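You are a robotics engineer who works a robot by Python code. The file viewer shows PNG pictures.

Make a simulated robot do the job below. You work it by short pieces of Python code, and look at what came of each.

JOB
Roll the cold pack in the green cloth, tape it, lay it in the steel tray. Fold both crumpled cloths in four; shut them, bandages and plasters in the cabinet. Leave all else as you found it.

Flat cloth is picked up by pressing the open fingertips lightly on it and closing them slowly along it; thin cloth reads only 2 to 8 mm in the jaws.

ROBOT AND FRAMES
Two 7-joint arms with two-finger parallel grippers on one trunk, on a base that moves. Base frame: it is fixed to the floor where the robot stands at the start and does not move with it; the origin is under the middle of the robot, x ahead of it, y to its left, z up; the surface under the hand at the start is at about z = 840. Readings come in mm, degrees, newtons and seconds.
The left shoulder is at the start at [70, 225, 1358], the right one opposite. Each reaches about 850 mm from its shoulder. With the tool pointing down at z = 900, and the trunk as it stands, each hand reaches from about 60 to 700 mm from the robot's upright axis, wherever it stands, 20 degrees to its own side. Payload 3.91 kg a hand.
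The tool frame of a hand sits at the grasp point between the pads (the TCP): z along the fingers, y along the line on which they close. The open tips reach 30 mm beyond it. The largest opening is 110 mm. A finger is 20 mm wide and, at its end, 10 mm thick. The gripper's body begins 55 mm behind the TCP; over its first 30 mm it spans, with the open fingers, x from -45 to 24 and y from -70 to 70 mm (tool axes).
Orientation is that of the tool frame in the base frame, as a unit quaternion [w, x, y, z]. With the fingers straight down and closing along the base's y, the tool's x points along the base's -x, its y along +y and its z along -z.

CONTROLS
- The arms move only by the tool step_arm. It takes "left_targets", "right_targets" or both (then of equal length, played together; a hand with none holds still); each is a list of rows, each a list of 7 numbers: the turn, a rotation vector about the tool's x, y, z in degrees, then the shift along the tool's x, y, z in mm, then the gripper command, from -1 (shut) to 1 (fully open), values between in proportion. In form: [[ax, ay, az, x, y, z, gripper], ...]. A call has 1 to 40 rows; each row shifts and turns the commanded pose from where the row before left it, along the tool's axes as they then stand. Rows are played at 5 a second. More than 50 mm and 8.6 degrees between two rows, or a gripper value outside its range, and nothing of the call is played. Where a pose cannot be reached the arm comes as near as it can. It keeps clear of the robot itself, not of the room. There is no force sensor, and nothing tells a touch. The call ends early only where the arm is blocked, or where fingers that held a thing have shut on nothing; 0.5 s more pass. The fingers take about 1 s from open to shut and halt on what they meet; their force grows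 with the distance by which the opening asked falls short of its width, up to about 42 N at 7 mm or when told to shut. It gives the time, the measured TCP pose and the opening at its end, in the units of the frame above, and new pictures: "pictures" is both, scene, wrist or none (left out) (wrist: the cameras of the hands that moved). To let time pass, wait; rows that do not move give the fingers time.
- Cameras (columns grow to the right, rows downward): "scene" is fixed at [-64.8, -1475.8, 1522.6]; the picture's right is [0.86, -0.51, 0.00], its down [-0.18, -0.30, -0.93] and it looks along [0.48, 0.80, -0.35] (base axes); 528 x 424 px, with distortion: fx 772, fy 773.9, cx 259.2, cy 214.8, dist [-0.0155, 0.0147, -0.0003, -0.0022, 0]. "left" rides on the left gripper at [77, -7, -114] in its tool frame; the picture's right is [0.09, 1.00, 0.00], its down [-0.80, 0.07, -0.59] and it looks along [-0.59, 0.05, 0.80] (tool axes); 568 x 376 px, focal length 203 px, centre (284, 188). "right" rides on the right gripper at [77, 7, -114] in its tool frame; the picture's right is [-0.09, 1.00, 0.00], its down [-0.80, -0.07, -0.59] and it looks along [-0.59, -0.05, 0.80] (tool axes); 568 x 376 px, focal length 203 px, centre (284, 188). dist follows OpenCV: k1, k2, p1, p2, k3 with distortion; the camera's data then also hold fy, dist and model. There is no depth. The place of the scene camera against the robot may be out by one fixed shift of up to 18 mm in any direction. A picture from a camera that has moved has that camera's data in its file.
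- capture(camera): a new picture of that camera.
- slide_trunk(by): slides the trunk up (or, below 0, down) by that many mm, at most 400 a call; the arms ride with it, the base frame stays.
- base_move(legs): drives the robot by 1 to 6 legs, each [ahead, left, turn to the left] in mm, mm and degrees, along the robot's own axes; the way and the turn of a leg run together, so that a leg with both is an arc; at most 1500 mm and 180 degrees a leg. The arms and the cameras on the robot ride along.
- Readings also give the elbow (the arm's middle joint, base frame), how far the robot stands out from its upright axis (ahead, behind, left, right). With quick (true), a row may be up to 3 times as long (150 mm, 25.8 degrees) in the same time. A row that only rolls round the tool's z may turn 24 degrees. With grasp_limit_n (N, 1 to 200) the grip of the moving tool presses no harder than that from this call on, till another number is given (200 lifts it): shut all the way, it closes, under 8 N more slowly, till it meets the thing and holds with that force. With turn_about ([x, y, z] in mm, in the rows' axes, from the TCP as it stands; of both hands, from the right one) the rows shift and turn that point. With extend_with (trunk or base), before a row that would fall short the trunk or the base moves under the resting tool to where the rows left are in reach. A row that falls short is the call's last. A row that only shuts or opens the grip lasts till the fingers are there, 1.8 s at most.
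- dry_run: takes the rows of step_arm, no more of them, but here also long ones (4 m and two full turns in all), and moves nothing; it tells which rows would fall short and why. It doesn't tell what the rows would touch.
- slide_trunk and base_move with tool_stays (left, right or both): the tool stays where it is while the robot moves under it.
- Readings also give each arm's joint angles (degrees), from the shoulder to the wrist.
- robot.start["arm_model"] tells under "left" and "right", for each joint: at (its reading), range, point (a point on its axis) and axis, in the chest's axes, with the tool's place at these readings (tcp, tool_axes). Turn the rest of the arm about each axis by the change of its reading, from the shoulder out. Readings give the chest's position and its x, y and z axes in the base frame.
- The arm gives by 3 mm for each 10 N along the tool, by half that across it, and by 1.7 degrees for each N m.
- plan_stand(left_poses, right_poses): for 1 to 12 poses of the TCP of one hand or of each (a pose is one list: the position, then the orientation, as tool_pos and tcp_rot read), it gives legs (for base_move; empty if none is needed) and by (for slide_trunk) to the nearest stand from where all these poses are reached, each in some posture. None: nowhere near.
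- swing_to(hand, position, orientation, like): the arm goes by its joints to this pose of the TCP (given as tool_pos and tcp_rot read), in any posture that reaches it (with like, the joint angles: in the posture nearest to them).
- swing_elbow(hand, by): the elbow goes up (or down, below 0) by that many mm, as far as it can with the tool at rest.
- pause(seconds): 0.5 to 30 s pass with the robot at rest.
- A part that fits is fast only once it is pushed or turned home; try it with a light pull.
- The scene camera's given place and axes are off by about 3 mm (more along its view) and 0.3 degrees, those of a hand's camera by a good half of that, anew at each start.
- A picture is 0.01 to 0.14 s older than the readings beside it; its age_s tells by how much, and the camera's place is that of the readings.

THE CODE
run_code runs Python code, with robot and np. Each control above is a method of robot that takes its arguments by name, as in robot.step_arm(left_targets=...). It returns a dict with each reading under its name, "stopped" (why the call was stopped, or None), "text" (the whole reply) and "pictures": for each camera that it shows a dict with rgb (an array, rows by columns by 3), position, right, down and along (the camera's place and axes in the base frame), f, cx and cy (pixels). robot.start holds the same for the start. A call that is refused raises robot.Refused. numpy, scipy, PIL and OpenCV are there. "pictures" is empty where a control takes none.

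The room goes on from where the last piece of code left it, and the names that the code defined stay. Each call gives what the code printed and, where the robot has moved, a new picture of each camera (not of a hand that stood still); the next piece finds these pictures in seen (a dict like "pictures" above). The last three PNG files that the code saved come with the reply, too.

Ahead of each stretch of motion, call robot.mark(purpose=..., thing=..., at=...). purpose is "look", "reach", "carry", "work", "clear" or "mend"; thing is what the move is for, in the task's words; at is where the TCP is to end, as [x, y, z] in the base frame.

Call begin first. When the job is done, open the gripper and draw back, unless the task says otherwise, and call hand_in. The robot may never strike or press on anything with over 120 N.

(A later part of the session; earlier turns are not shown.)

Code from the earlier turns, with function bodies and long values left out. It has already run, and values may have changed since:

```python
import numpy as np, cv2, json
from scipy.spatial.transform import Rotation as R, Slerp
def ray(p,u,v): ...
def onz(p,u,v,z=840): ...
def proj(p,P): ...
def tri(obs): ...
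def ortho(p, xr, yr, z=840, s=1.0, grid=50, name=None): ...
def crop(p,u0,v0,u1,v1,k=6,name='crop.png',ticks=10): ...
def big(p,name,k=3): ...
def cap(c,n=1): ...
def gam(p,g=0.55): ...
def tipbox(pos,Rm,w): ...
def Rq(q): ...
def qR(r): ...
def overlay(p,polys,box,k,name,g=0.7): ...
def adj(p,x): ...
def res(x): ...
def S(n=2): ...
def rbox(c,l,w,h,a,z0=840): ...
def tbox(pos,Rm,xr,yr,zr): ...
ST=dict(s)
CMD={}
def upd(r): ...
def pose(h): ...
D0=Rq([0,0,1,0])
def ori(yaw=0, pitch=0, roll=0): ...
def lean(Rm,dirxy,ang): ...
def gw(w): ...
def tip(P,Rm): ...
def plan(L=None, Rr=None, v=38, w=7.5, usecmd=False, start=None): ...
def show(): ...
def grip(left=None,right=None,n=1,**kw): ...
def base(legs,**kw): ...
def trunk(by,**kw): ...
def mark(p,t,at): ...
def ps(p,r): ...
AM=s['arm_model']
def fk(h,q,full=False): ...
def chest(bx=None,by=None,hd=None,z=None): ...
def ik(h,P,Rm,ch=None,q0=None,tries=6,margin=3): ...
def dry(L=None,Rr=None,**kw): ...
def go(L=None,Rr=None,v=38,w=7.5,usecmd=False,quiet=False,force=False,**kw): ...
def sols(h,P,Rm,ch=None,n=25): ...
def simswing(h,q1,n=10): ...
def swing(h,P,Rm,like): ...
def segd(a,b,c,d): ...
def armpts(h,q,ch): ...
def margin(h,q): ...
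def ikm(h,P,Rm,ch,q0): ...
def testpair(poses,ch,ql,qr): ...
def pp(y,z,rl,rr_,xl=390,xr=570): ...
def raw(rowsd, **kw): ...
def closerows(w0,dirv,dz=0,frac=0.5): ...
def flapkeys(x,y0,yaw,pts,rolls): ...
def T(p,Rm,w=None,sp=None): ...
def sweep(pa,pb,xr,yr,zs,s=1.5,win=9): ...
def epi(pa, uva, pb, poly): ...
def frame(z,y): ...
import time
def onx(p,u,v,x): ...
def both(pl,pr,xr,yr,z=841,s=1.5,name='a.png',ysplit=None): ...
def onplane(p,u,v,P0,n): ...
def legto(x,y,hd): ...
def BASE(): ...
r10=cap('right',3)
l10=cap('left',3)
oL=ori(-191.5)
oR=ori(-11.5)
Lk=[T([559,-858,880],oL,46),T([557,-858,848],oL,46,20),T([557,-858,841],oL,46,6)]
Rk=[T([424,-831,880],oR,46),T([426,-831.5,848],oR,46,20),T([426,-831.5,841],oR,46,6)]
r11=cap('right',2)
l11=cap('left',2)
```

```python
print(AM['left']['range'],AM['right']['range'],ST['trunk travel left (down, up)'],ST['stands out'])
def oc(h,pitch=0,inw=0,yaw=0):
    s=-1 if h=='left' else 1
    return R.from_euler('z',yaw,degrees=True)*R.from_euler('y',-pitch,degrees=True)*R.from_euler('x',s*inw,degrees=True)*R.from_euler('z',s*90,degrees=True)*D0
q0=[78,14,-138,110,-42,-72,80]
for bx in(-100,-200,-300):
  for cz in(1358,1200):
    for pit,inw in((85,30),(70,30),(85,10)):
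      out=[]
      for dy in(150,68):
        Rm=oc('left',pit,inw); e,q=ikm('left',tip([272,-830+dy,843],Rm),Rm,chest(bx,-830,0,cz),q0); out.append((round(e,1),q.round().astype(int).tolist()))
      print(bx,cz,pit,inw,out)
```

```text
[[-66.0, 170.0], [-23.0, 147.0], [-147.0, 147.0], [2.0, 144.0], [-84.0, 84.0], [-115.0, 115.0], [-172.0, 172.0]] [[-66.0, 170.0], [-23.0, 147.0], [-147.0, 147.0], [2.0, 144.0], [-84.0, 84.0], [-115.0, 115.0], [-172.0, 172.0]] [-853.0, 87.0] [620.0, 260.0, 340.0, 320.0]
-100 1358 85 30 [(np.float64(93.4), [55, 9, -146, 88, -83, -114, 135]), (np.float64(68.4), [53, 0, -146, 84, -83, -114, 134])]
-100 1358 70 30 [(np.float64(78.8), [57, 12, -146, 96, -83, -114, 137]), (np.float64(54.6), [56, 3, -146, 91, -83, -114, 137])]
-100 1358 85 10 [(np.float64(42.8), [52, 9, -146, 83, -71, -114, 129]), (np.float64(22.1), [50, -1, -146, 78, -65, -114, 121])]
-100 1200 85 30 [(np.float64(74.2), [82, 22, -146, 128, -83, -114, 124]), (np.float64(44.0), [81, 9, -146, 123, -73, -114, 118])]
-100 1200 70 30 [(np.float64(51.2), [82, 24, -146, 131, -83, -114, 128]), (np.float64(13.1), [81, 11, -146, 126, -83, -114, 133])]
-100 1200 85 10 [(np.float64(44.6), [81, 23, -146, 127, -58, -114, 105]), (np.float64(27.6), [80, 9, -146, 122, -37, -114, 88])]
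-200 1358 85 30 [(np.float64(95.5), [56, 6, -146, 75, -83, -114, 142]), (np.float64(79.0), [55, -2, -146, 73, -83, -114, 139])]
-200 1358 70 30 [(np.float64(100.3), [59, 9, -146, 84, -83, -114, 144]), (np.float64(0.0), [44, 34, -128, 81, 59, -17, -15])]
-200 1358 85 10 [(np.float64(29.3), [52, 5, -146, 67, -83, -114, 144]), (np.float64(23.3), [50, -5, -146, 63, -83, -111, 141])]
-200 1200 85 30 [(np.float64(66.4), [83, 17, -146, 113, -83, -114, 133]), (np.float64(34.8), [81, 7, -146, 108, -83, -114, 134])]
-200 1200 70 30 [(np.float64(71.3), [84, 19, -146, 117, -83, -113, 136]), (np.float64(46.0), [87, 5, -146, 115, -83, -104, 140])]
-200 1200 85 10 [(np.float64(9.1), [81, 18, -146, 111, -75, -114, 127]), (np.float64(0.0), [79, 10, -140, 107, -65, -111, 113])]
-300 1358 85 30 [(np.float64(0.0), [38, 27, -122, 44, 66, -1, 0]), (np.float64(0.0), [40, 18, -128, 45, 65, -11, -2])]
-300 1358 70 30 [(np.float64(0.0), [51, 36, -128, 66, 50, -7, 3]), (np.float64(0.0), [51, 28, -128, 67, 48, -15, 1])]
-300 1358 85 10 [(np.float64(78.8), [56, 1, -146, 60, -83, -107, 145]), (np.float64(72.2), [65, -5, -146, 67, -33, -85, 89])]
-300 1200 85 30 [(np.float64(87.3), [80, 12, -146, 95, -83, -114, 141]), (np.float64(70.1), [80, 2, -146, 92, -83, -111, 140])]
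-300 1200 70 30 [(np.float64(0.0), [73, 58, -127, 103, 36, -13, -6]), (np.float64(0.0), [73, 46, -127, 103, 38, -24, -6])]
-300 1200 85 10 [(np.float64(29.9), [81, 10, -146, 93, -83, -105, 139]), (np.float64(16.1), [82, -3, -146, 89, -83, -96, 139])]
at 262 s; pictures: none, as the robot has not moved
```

```python
Lk=[T([558,-859,902],oL,22),T([590,-800,960],ori(-175),22),T([600,-700,990],ori(-140),10),T([600,-690,990],ori(-135),4),T([590,-660,1000],ori(-125),0)]
Rk=[T([426,-832,902],oR,0),T([445,-836,935],ori(-5),0),T([530,-852,935],ori(5),0),T([535,-853,930],ori(5),24),T([520,-900,1000],ori(35),24)]
if dry(L=Lk,Rr=Rk,v=30):
    mark('mend','white cloth',Rk[-1][0])
    go(L=Lk,Rr=Rk,v=30)
    r12=cap('right',2); l12=cap('left',2); show()
    ortho(gam(l12,1.5),(330,680),(-1060,-640),842,2.4,50,'a.png'); ortho(gam(r12,1.5),(330,680),(-1060,-640),842,2.4,50,'b.png')
```

```text
16 rows: every row is in reach
left 16 rows; at [ 590.1 -660.7 1031. ] err [ 0.1 -0.7  1. ] ang 0.3 w 0.0
right 16 rows; at [ 520.2 -900.2 1029.5] err [ 0.2 -0.2 -0.5] ang 0.5 w 24.1
left [ 590.1 -660.7 1031. ] z [-0.0, 0.0, -1.0] y [0.82, -0.57, -0.0] w 0.0 q [97.0, 53.0, -111.0, 110.0, -74.0, -1.0, 56.0] el [572.0, -383.9, 1375.0]
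right [ 520.2 -900.2 1029.5] z [-0.01, -0.0, -1.0] y [-0.57, 0.82, 0.0] w 24.1 q [101.0, 3.0, -120.0, 75.0, -64.0, 18.0, 93.0] el [266.0, -994.0, 1406.0]
base [97.9, -601.4, -35.2] chest [99.9, -603.8, 1358.4] t 266.1
at 266 s; pictures: scene, right, left, a.png, b.png
```

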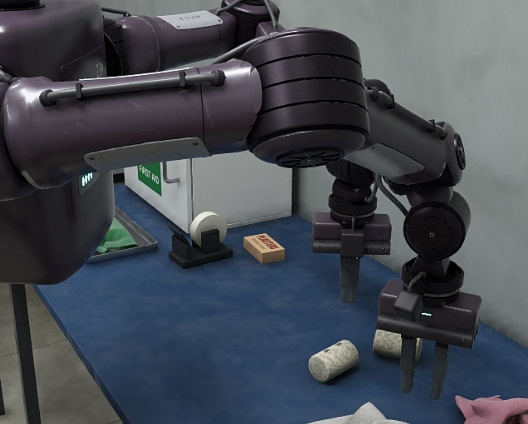

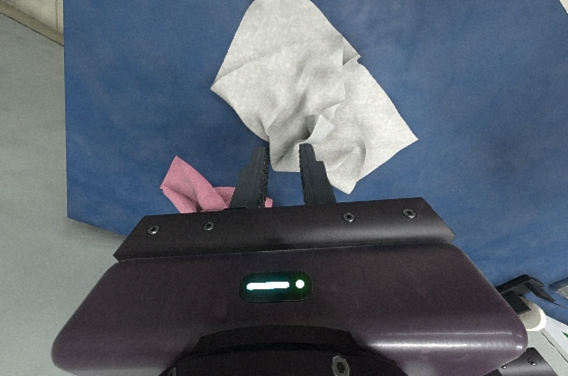

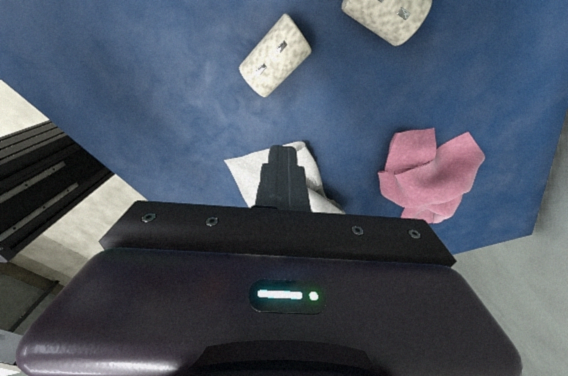

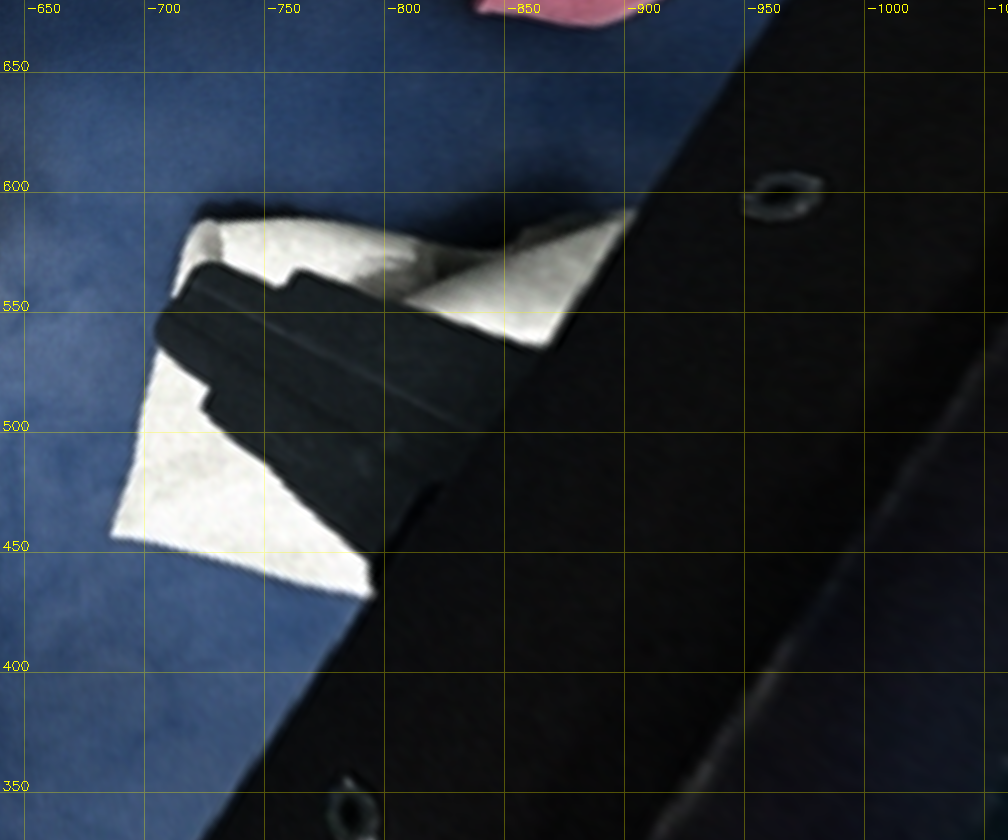

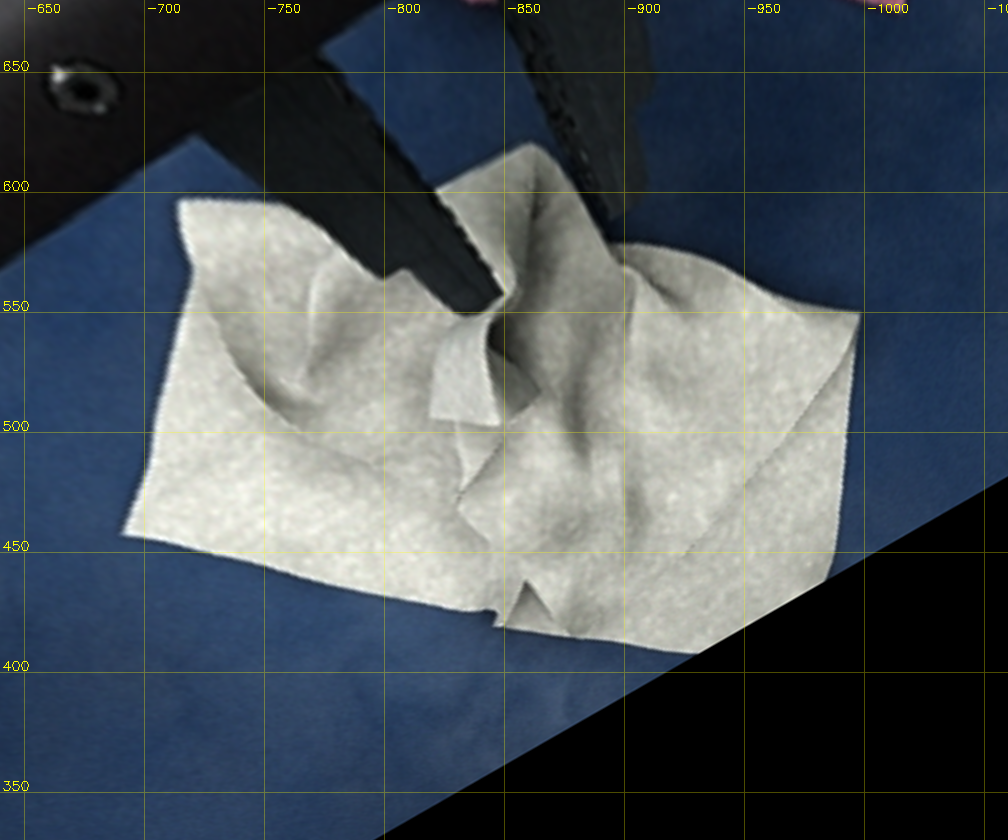

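```python
oL=ori(-100); oR=ori(80)
Lk=[T([496,-725,900],oL,0)]; Rk=[T([450,-958,900],oR,0)]
if dry(L=Lk,Rr=Rk):
    mark('mend','white cloth',Rk[-1][0])
    go(L=Lk,Rr=Rk)
    r12=cap('right',2); l12=cap('left',2); show()
    both(gam(l12,1.3),gam(r12,1.3),(230,650),(-1080,-620),842,2.2)
```

```text
8 rows: every row is in reach
left 8 rows; at [ 496.9 -725.2  930.3] err [ 0.9 -0.2  0.3] ang 0.3 w 0.0
right 8 rows; at [ 449.1 -957.9  930. ] err [-0.9  0.1  0. ] ang 0.5 w 0.0
left [ 496.9 -725.2  930.3] z [0.0, 0.0, -1.0] y [0.98, -0.18, 0.0] w 0.0 q [81.0, 35.0, -111.0, 105.0, -66.0, -14.0, 93.0] el [577.0, -476.0, 1312.0]
right [ 449.1 -957.9  930. ] z [-0.0, -0.0, -1.0] y [-0.98, 0.18, 0.0] w 0.0 q [93.0, 14.0, -128.0, 83.0, -53.0, 7.0, 45.0] el [229.0, -1043.0, 1364.0]
base [97.9, -601.5, -35.2] chest [99.1, -604.9, 1358.2] t 268.8
at 269 s; pictures: scene, right, left, a.png
```

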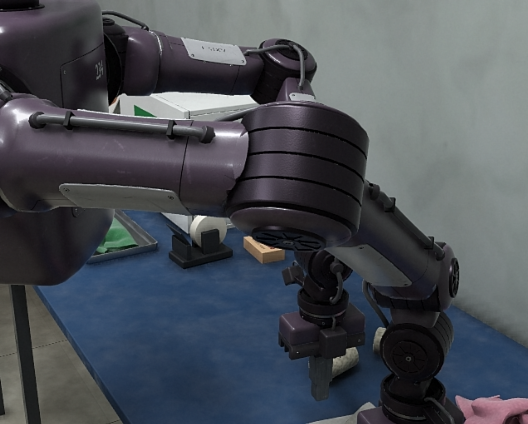

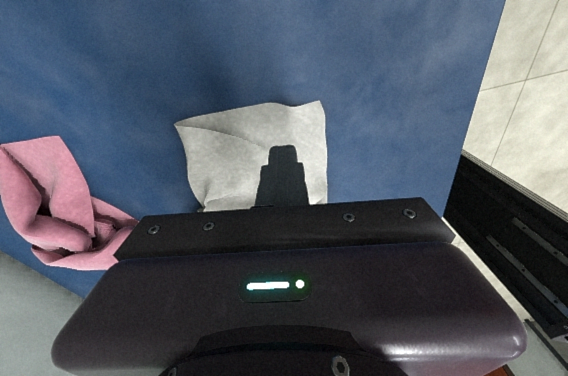

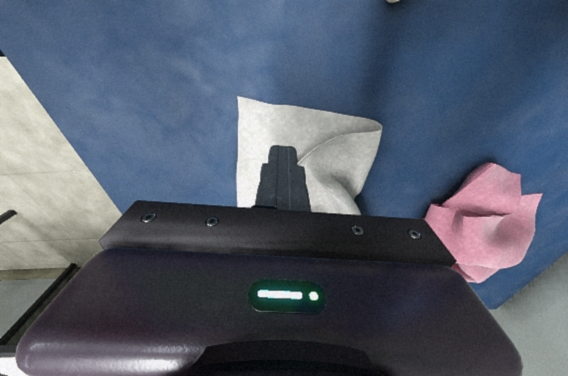

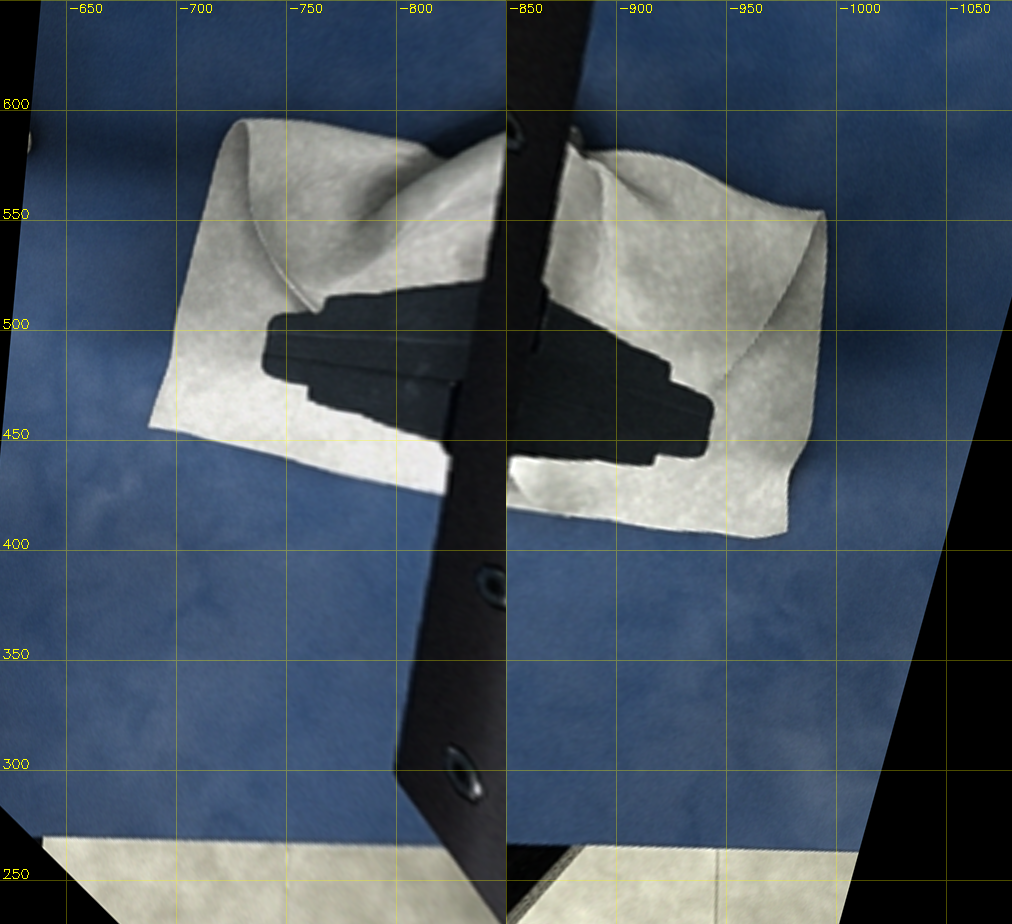

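```python
oL2=ori(-91); oR2=ori(89)
Lk=[T([497,-723,847],oL,0,20),T([497,-723,840.3],oL,0,6),T([490,-723,840.3],oL,0,8),T([281,-715,840.3],oL2,0,26),T([281,-715,840.3],oL2,0),T([283,-712,900],oL2,20,22)]
Rk=[T([459,-959,847],oR,0,20),T([459,-959,840.3],oR,0,6),T([453,-959,840.3],oR,0,8),T([277,-970,840.3],oR2,0,26),T([277,-970,840.3],oR2,0),T([279,-973,900],oR2,20,22)]
if dry(L=Lk,Rr=Rk):
    mark('mend','white cloth',Rk[-1][0])
    go(L=Lk,Rr=Rk)
    r12=cap('right',2); l12=cap('left',2); show()
    both(gam(l12,1.3),gam(r12,1.3),(180,500),(-1080,-620),842,2.2)
```

```text
18 rows: every row is in reach
left 18 rows; at [ 282.7 -711.6  929. ] err [-0.3  0.4 -1. ] ang 0.2 w 19.9
right 18 rows; at [ 277.5 -975.1  929.3] err [-1.5 -2.1 -0.7] ang 0.6 w 19.9
left [ 282.7 -711.6  929. ] z [0.0, -0.0, -1.0] y [1.0, -0.01, 0.0] w 19.9 q [75.0, 10.0, -116.0, 120.0, -72.0, -27.0, 144.0] el [534.0, -598.0, 1274.0]
right [ 277.5 -975.1  929.3] z [0.01, 0.0, -1.0] y [-1.0, 0.01, -0.01] w 19.9 q [86.0, 48.0, -120.0, 115.0, -60.0, -16.0, 28.0] el [71.0, -1121.0, 1335.0]
base [97.9, -601.5, -35.2] chest [96.8, -605.8, 1357.8] t 273.5
at 274 s; pictures: scene, right, left, a.png
```

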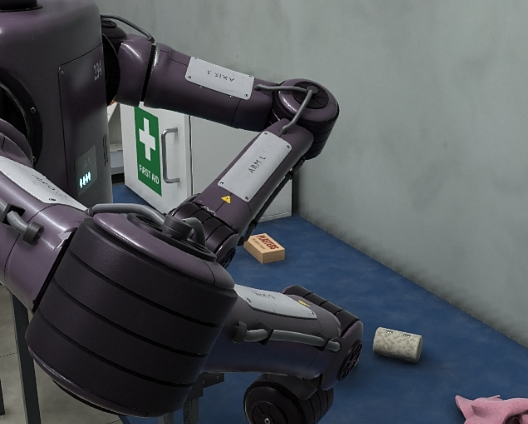

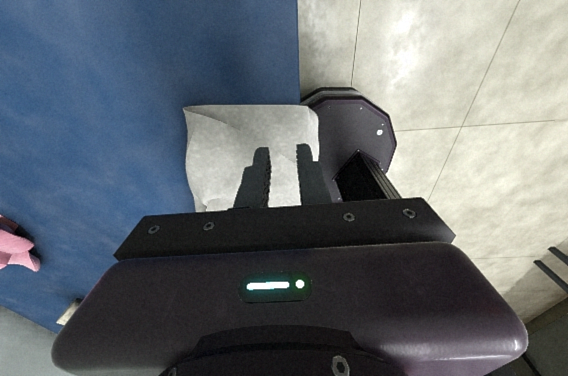

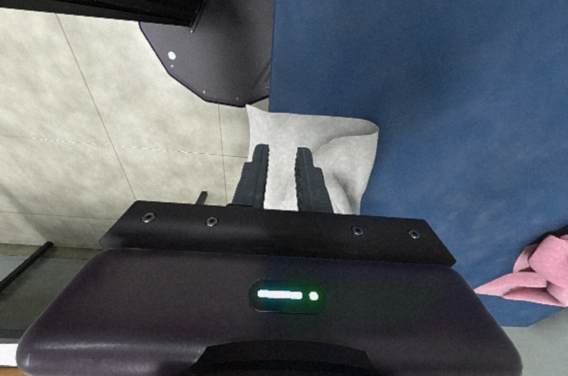

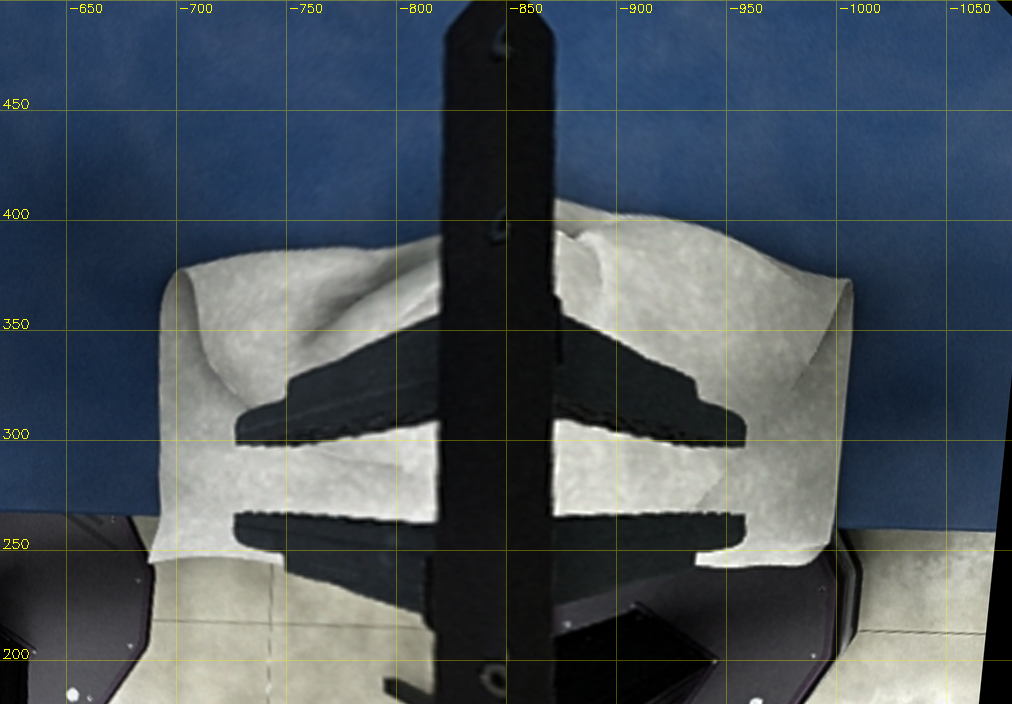

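```python
lg=legto(-230,-843,0); print(lg)
mark('mend','white cloth',pose('right')[0])
base([lg],tool_stays='both')
CMD['left']=pose('left'); CMD['right']=pose('right')
for pit,inw in((80,30),(70,30),(70,45),(60,35),(80,45)):
    a=oc('left',pit,inw); b_=oc('right',pit,inw)
    print(pit,inw); dry(L=[T([205,-675,850],a,60),T([258,-705,843],a,70)],Rr=[T([200,-1015,850],b_,60),T([254,-985,843],b_,70)])
```

```text
[-243.3376988496315, -334.5795912295276, 35.2]
None
left [ 282.1 -709.   928.9] z [0.01, -0.0, -1.0] y [1.0, 0.0, 0.01] w 19.9 q [89.0, 22.0, -121.0, 80.0, -58.0, 4.0, 58.0] el [114.0, -521.0, 1343.0]
right [ 283.1 -971.9  928.9] z [0.01, -0.0, -1.0] y [-1.0, -0.01, -0.01] w 19.9 q [82.0, 25.0, -110.0, 79.0, -66.0, -3.0, 55.0] el [120.0, -1180.0, 1312.0]
base [-232.8, -851.8, 1.1] chest [-226.1, -852.0, 1357.6] t 282.3
80 30
18 rows: every row is in reach
70 30
16 rows: every row is in reach
70 45
18 rows: every row is in reach
60 35
15 rows: every row is in reach
80 45
20 rows: every row is in reach
at 282 s; pictures: scene, right
```

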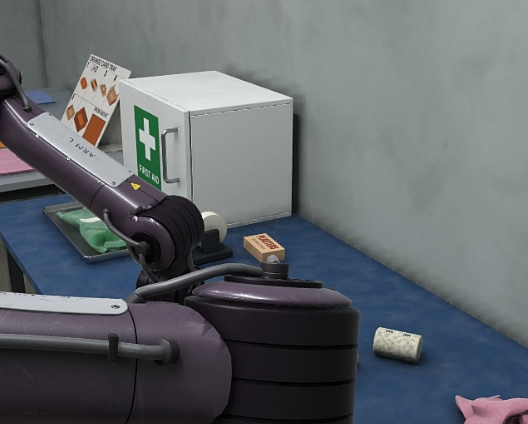

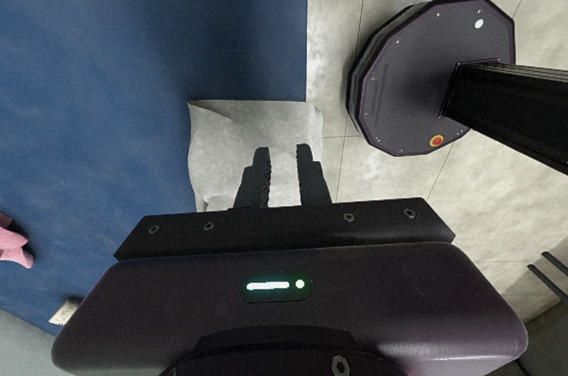

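```python
gL=oc('left',80,30); gR=oc('right',80,30)
Lk=[T([225,-690,892],oc('left',50,20),40),T([208,-678,846],gL,70)]
Rk=[T([222,-1000,892],oc('right',50,20),40),T([204,-1014,846],gR,70)]
mark('reach','white cloth',Rk[-1][0])
go(L=Lk,Rr=Rk)
r13=cap('right',2); l13=cap('left',2); show()
crop(gam(l13,0.9),180,60,400,220,5,'a.png'); crop(gam(r13,0.9),180,60,400,220,5,'b.png')
```

```text
left 13 rows; at [ 182.2 -662.6  850.7] err [-0.2  0.4  0.2] ang 0.1 w 70.0
right 13 rows; at [  178.4 -1027.9   850.5] err [-0.   1.1 -0. ] ang 0.2 w 70.0
left [ 182.2 -662.6  850.7] z [0.85, -0.5, -0.15] y [0.18, 0.0, 0.98] w 70.0 q [32.0, 44.0, -120.0, 75.0, 69.0, 2.0, -18.0] el [-56.0, -429.0, 1159.0]
right [  178.4 -1027.9   850.5] z [0.85, 0.5, -0.15] y [-0.18, -0.0, -0.98] w 70.0 q [31.0, 44.0, -120.0, 76.0, 71.0, -0.0, -20.0] el [-46.0, -1269.0, 1157.0]
base [-232.8, -851.7, 1.1] chest [-229.2, -851.8, 1357.3] t 285.9
at 286 s; pictures: scene, right, left, a.png, b.png
```

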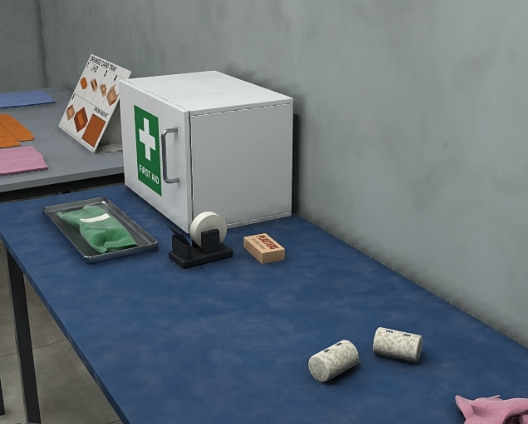

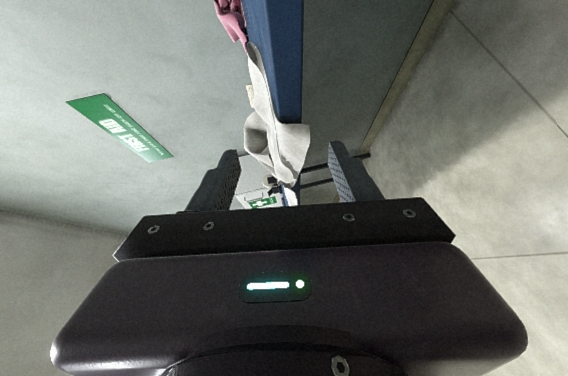

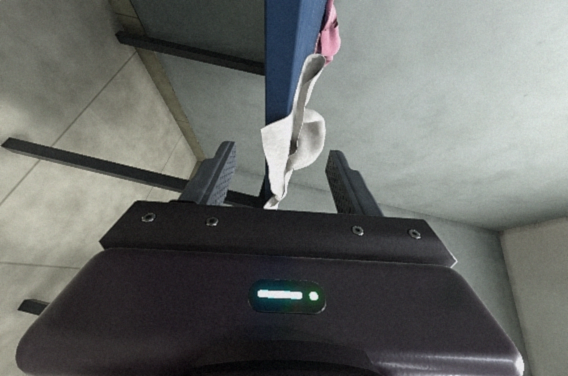

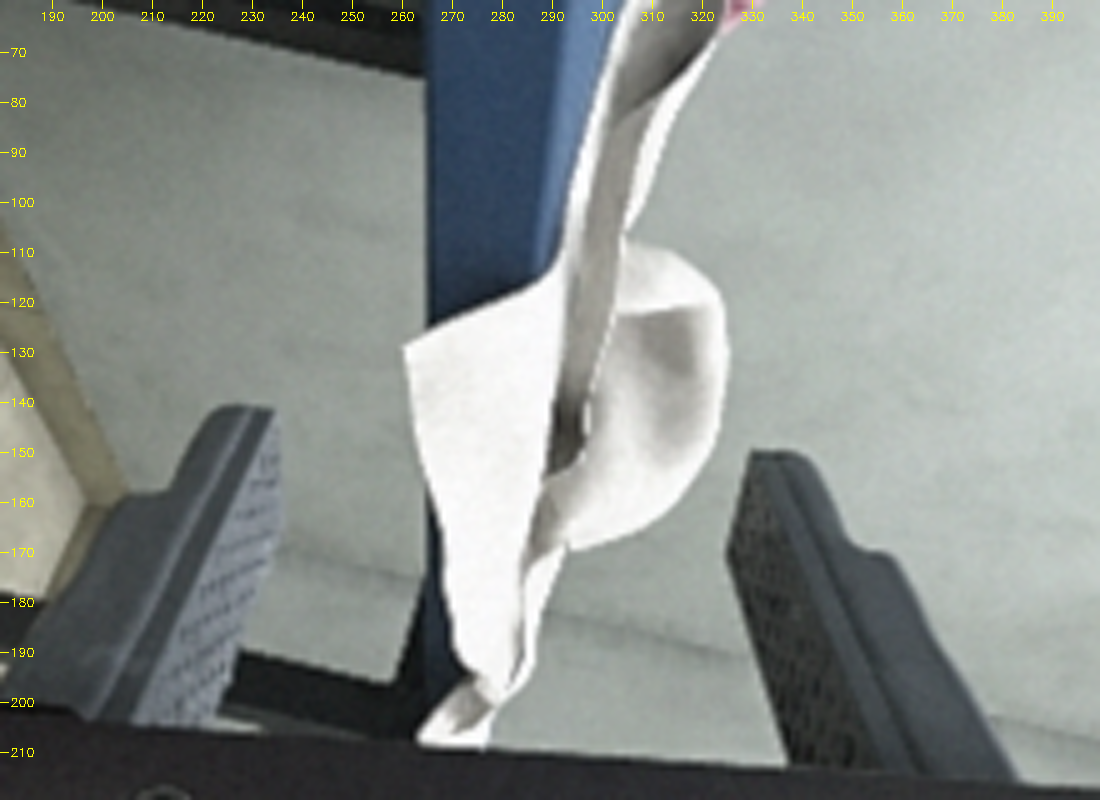

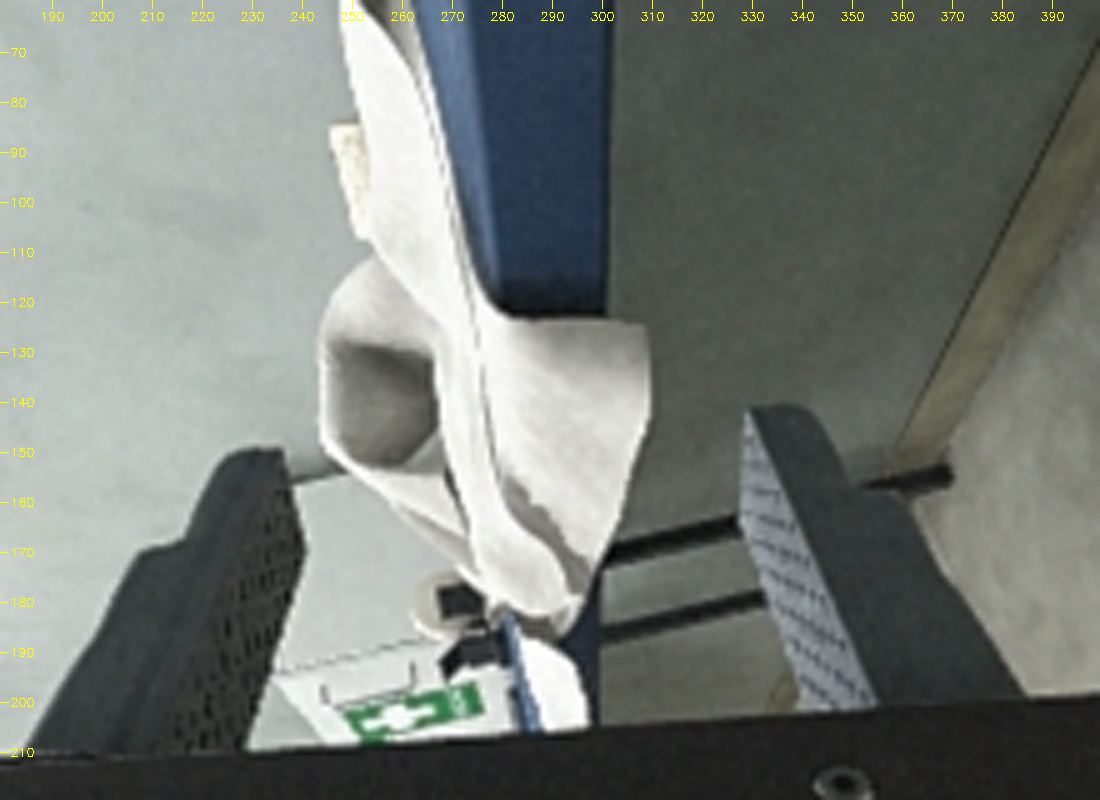

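```python
print('L',tri([(l12,246,104),(l13,260.5,129)]))
crop(gam(r12,1.0),280,85,340,145,12,'a.png',5); crop(gam(l12,1.0),230,85,290,145,12,'b.png',5)
def edgefit(p,v0,v1,u0,u1):
    out=[]
    for v in range(v0,v1,6):
        row=p['rgb'][v,u0:u1].astype(float); f=row[:,2]-row[:,0]; g=np.abs(np.diff(f)); i=g.argmax()
        w=g[max(i-1,0):i+2]; ii=(w*np.arange(max(i-1,0),max(i-1,0)+len(w))).sum()/w.sum()
        out.append(onz(p,u0+ii+0.5,v,840)[:2])
    return np.array(out)
e1=edgefit(l12,30,90,255,295); e2=edgefit(r12,4,84,280,320); print(e1.round(1).tolist(),e2.round(1).tolist())
for p,uvs in((l13,[(264.5,70),(264.5,120),(291,70),(287,112)]),(r13,[(301.5,65),(300.5,120),(274,65),(278,115)])):
    print([onx(p,*uv,266 if p is l13 else 261).round(1).tolist() for uv in uvs])
```

```text
L (array([ 241.4, -693.1,  817. ]), [array([ 0.6, -0.5]), array([0.1, 0.9])])
[[267.3, -630.1], [267.4, -633.9], [266.9, -637.8], [267.0, -641.9], [266.6, -646.1], [266.6, -650.3], [266.6, -654.7], [266.0, -659.3], [266.1, -664.0], [266.2, -668.8]] [[258.1, -1070.2], [258.8, -1066.9], [258.5, -1063.4], [258.7, -1059.8], [258.8, -1056.1], [259.0, -1052.3], [258.6, -1048.3], [258.8, -1044.3], [259.0, -1040.2], [259.2, -1035.9], [259.4, -1031.5], [259.6, -1027.0], [259.8, -1022.4], [259.4, -1017.5]]
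[[266.0, -650.5, 814.8], [266.0, -707.3, 814.0], [266.0, -645.6, 835.9], [266.0, -689.1, 836.6]]
[[261.0, -1045.1, 818.4], [261.0, -985.3, 819.2], [261.0, -1050.0, 839.5], [261.0, -999.4, 841.7]]
at 286 s; pictures: a.png, b.png
```

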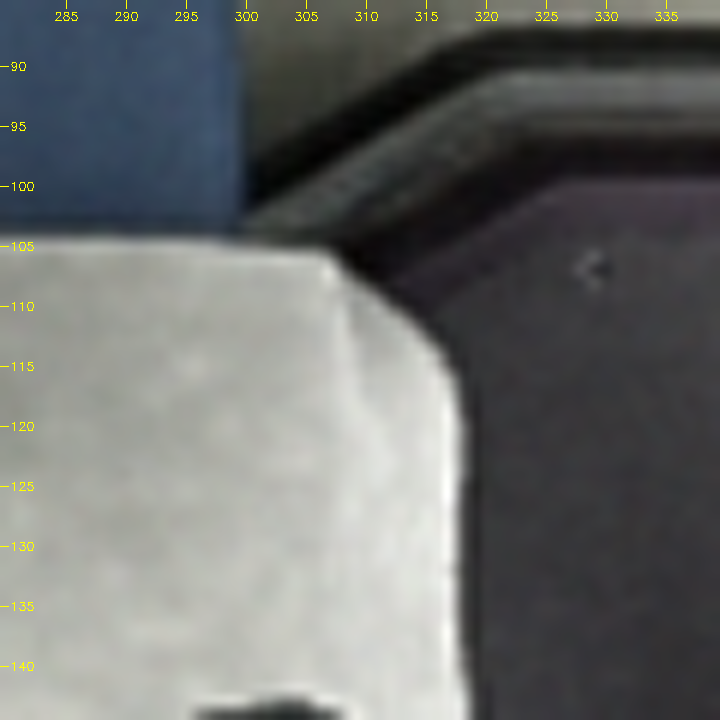

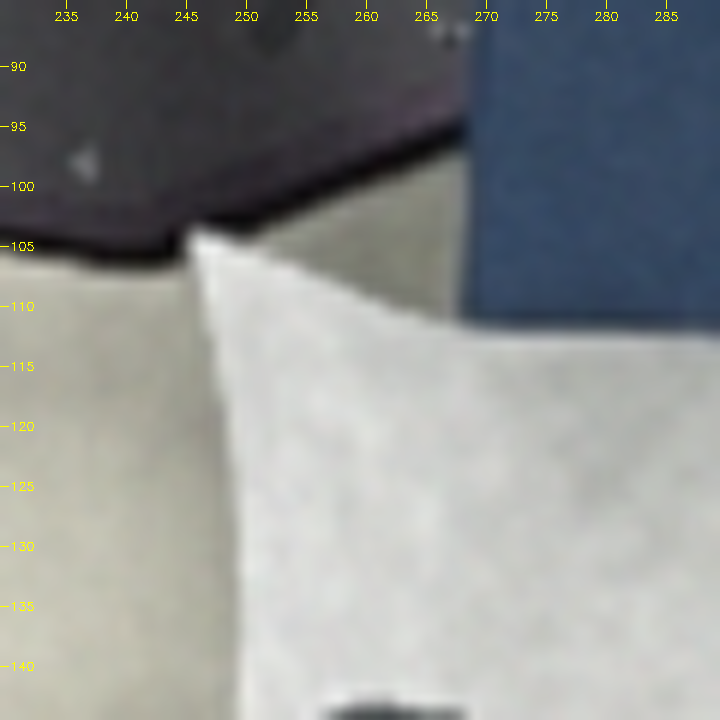

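```python
print('R',tri([(r12,307,106),(r13,308,124)]),tri([(r12,317,116),(r13,309.5,140)]))
def edgex(y): return 265.5+(y+700)*0.019
def liprows(w0,pit):
    ws=list(np.arange(w0-14,10,-14))+[0]; out=[]; wp=w0
    for w in ws:
        out.append((np.array([-(wp-w)/2*np.cos(np.radians(pit)),0,0]),w)); wp=w
    return out+[(np.zeros(3),0)]*3
w0=88; dx=w0/2*np.cos(np.radians(80))
Lk=[T([222,-686,843],gL,w0,14),T([edgex(-709)-8+dx,-709,843],gL,w0,14)]
Rk=[T([218,-1005,843],gR,w0,14),T([edgex(-981)-8+dx,-981,843],gR,w0,14)]
mark('reach','white cloth',Rk[-1][0])
go(L=Lk,Rr=Rk)
r14=cap('right',2); l14=cap('left',2)
crop(gam(l14,0.9),180,80,400,220,5,'a.png'); crop(gam(r14,0.9),180,80,400,220,5,'b.png')
```

```text
R (array([ 251.1, -988.7,  814.1]), [array([0.1, 0.1]), array([ 0. , -0.1])]) (array([ 240.3, -977.1,  815. ]), [array([0.2, 0.1]), array([ 0. , -0.2])])
left 6 rows; at [ 239.4 -694.4  847.6] err [ 0.  -0.4  0.1] ang 0.2 w 87.8
right 6 rows; at [ 234.4 -995.9  847.8] err [0.2 0.1 0.3] ang 0.3 w 88.2
at 288 s; pictures: scene, right, left, a.png, b.png
```

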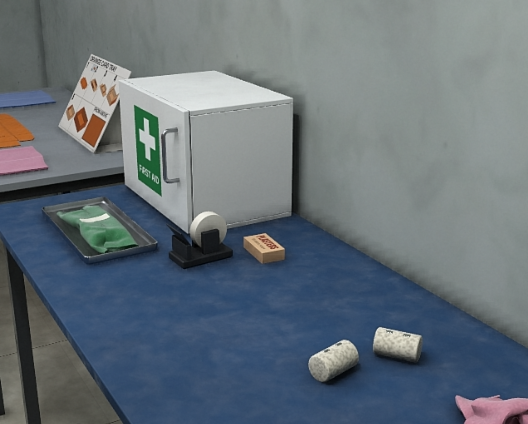

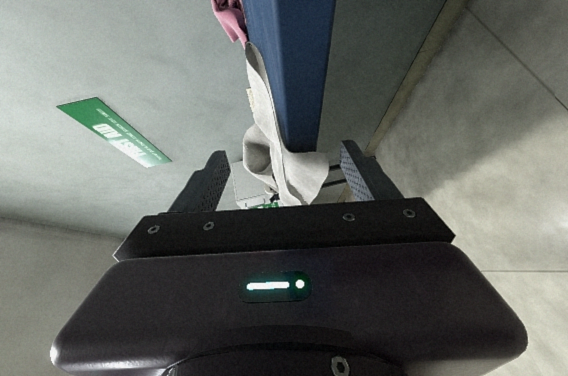

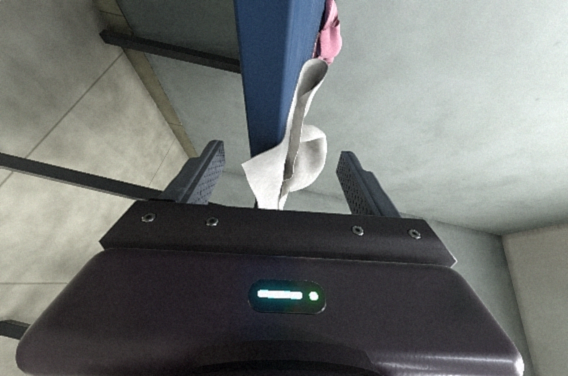

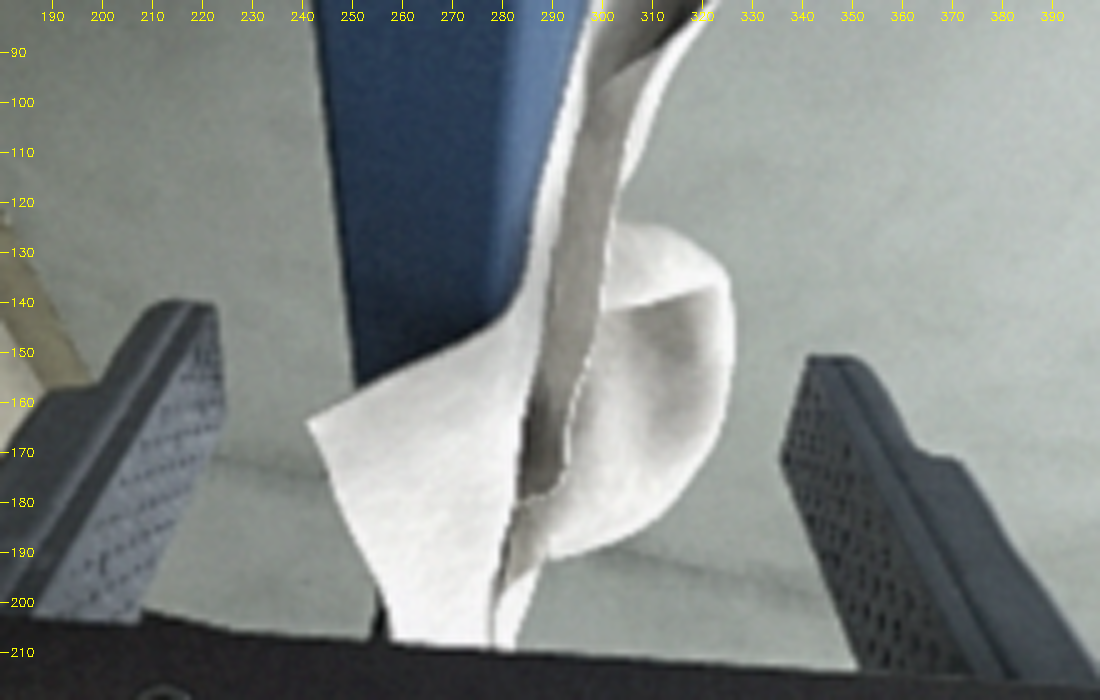

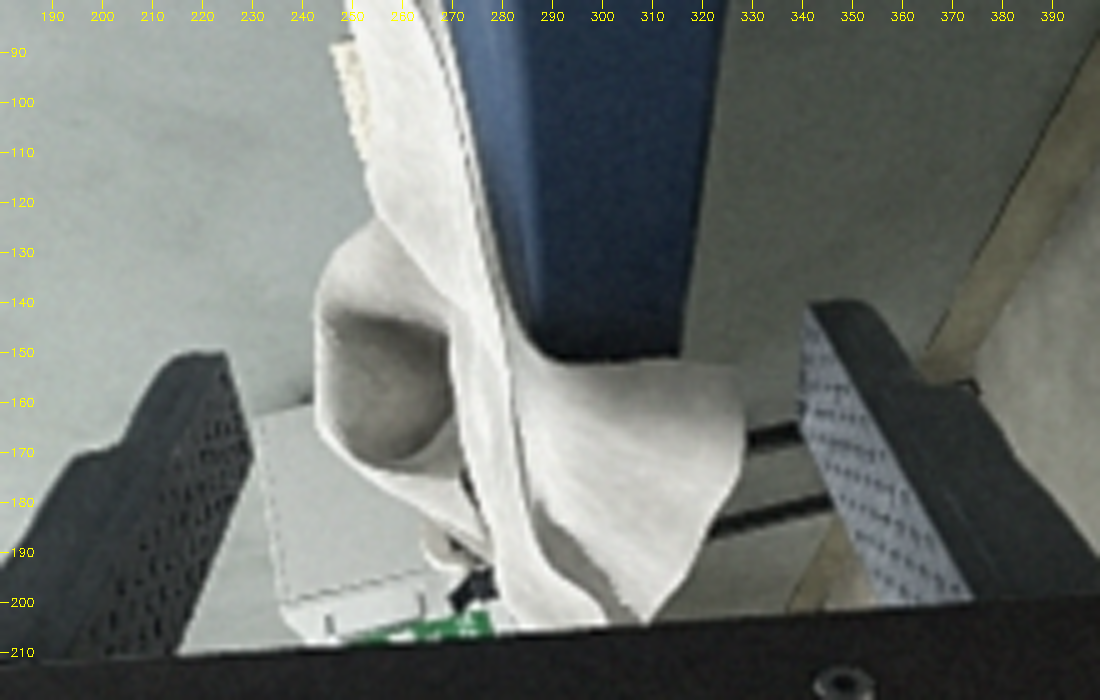

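```python
raw({'left':liprows(88,80),'right':liprows(88,80)},grasp_limit_n=25)
r14=cap('right',2); l14=cap('left',2)
crop(gam(l14,0.9),180,80,400,220,5,'a.png'); crop(gam(r14,0.9),180,80,400,220,5,'b.png')
```

```text
None [('left', array([ 231.8, -694.5,  847.6]), 16.8), ('right', array([ 226.8, -996.2,  847.8]), 22.0)]
at 291 s; pictures: scene, right, left, a.png, b.png
```

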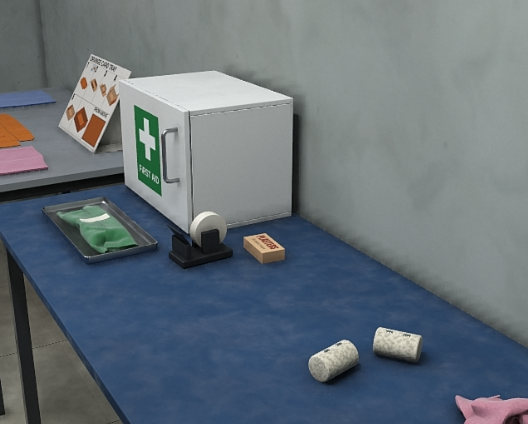

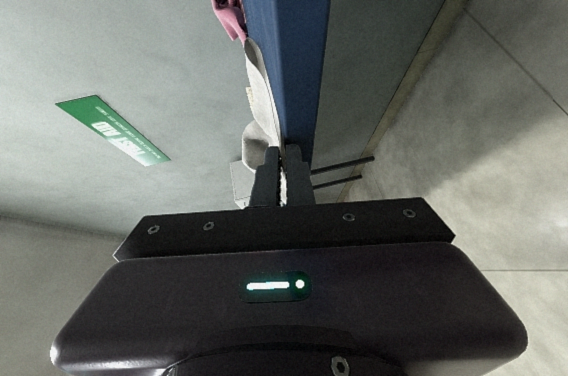

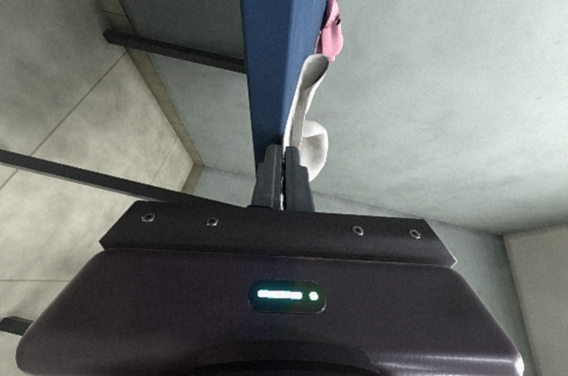

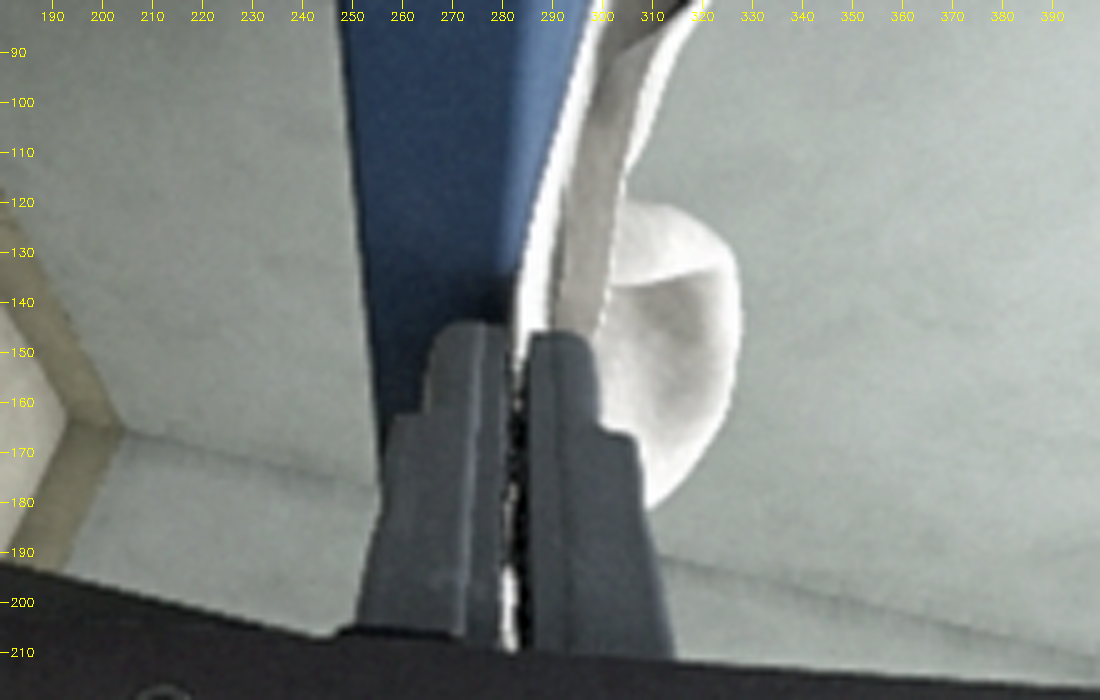

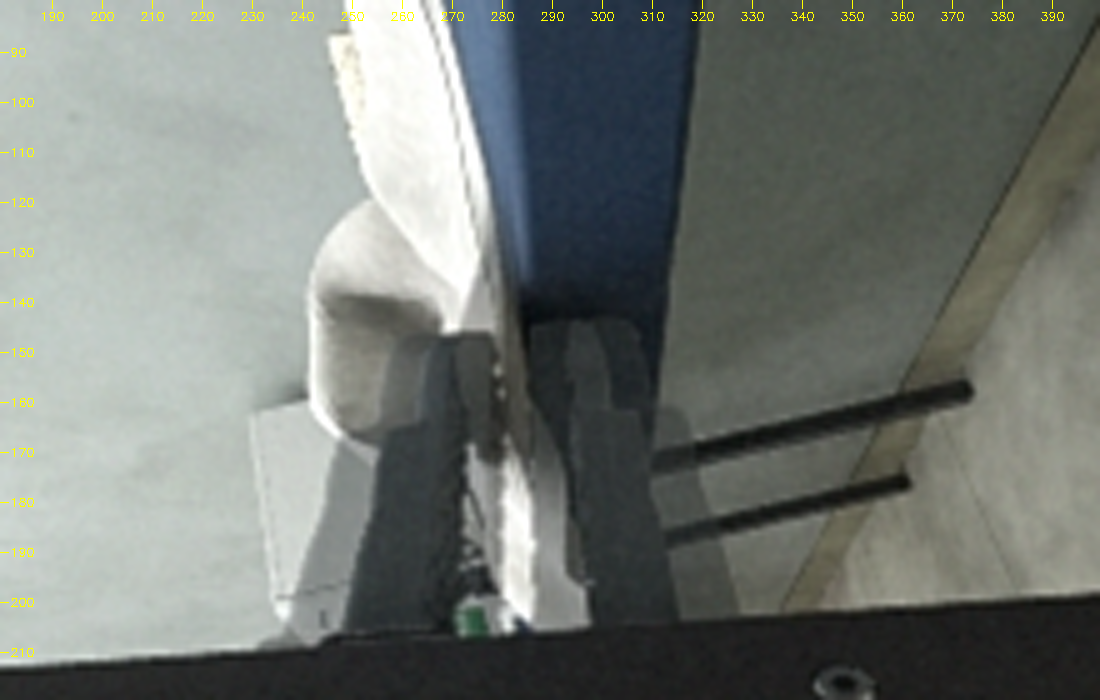

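```python
print(upd(robot.capture(camera='left')).get('left_grip_width'),ST['right_grip_width'])
Lk=[T([256,-708,880],oc('left',75,30),0,20),T([290,-702,1030],oc('left',45,30),0),T([340,-696,1200],oc('left',10,30),0)]
Rk=[T([251,-982,880],oc('right',75,30),0,20),T([288,-988,1030],oc('right',45,30),0),T([340,-994,1200],oc('right',10,30),0)]
if dry(L=Lk,Rr=Rk,v=30):
    mark('work','white cloth',Rk[-1][0])
    go(L=Lk,Rr=Rk,v=30)
    time.sleep(1.5)
    s15=S(); r15=cap('right',2); l15=cap('left',2); show()
    big(gam(s15,0.8),'a.png',2)
```

```text
None 22.0
16 rows: every row is in reach
left 16 rows; at [ 335.6 -681.2 1225.7] err [ 0.1 -0.2  0.1] ang 0.3 w 1.8
right 16 rows; at [  334.4 -1008.8  1226. ] err [-1.1  0.2  0.4] ang 0.3 w 1.8
left [ 335.6 -681.2 1225.7] z [0.15, -0.5, -0.85] y [0.98, -0.0, 0.17] w 1.8 q [105.0, 49.0, -94.0, 89.0, -69.0, 26.0, 44.0] el [35.0, -410.0, 1414.0]
right [  334.4 -1008.8  1226. ] z [0.16, 0.5, -0.85] y [-0.98, 0.0, -0.18] w 1.8 q [102.0, 51.0, -89.0, 92.0, -72.0, 23.0, 46.0] el [44.0, -1293.0, 1402.0]
base [-232.8, -851.7, 1.1] chest [-226.5, -851.9, 1358.8] t 294.7
at 297 s; pictures: scene, right, left, a.png
```

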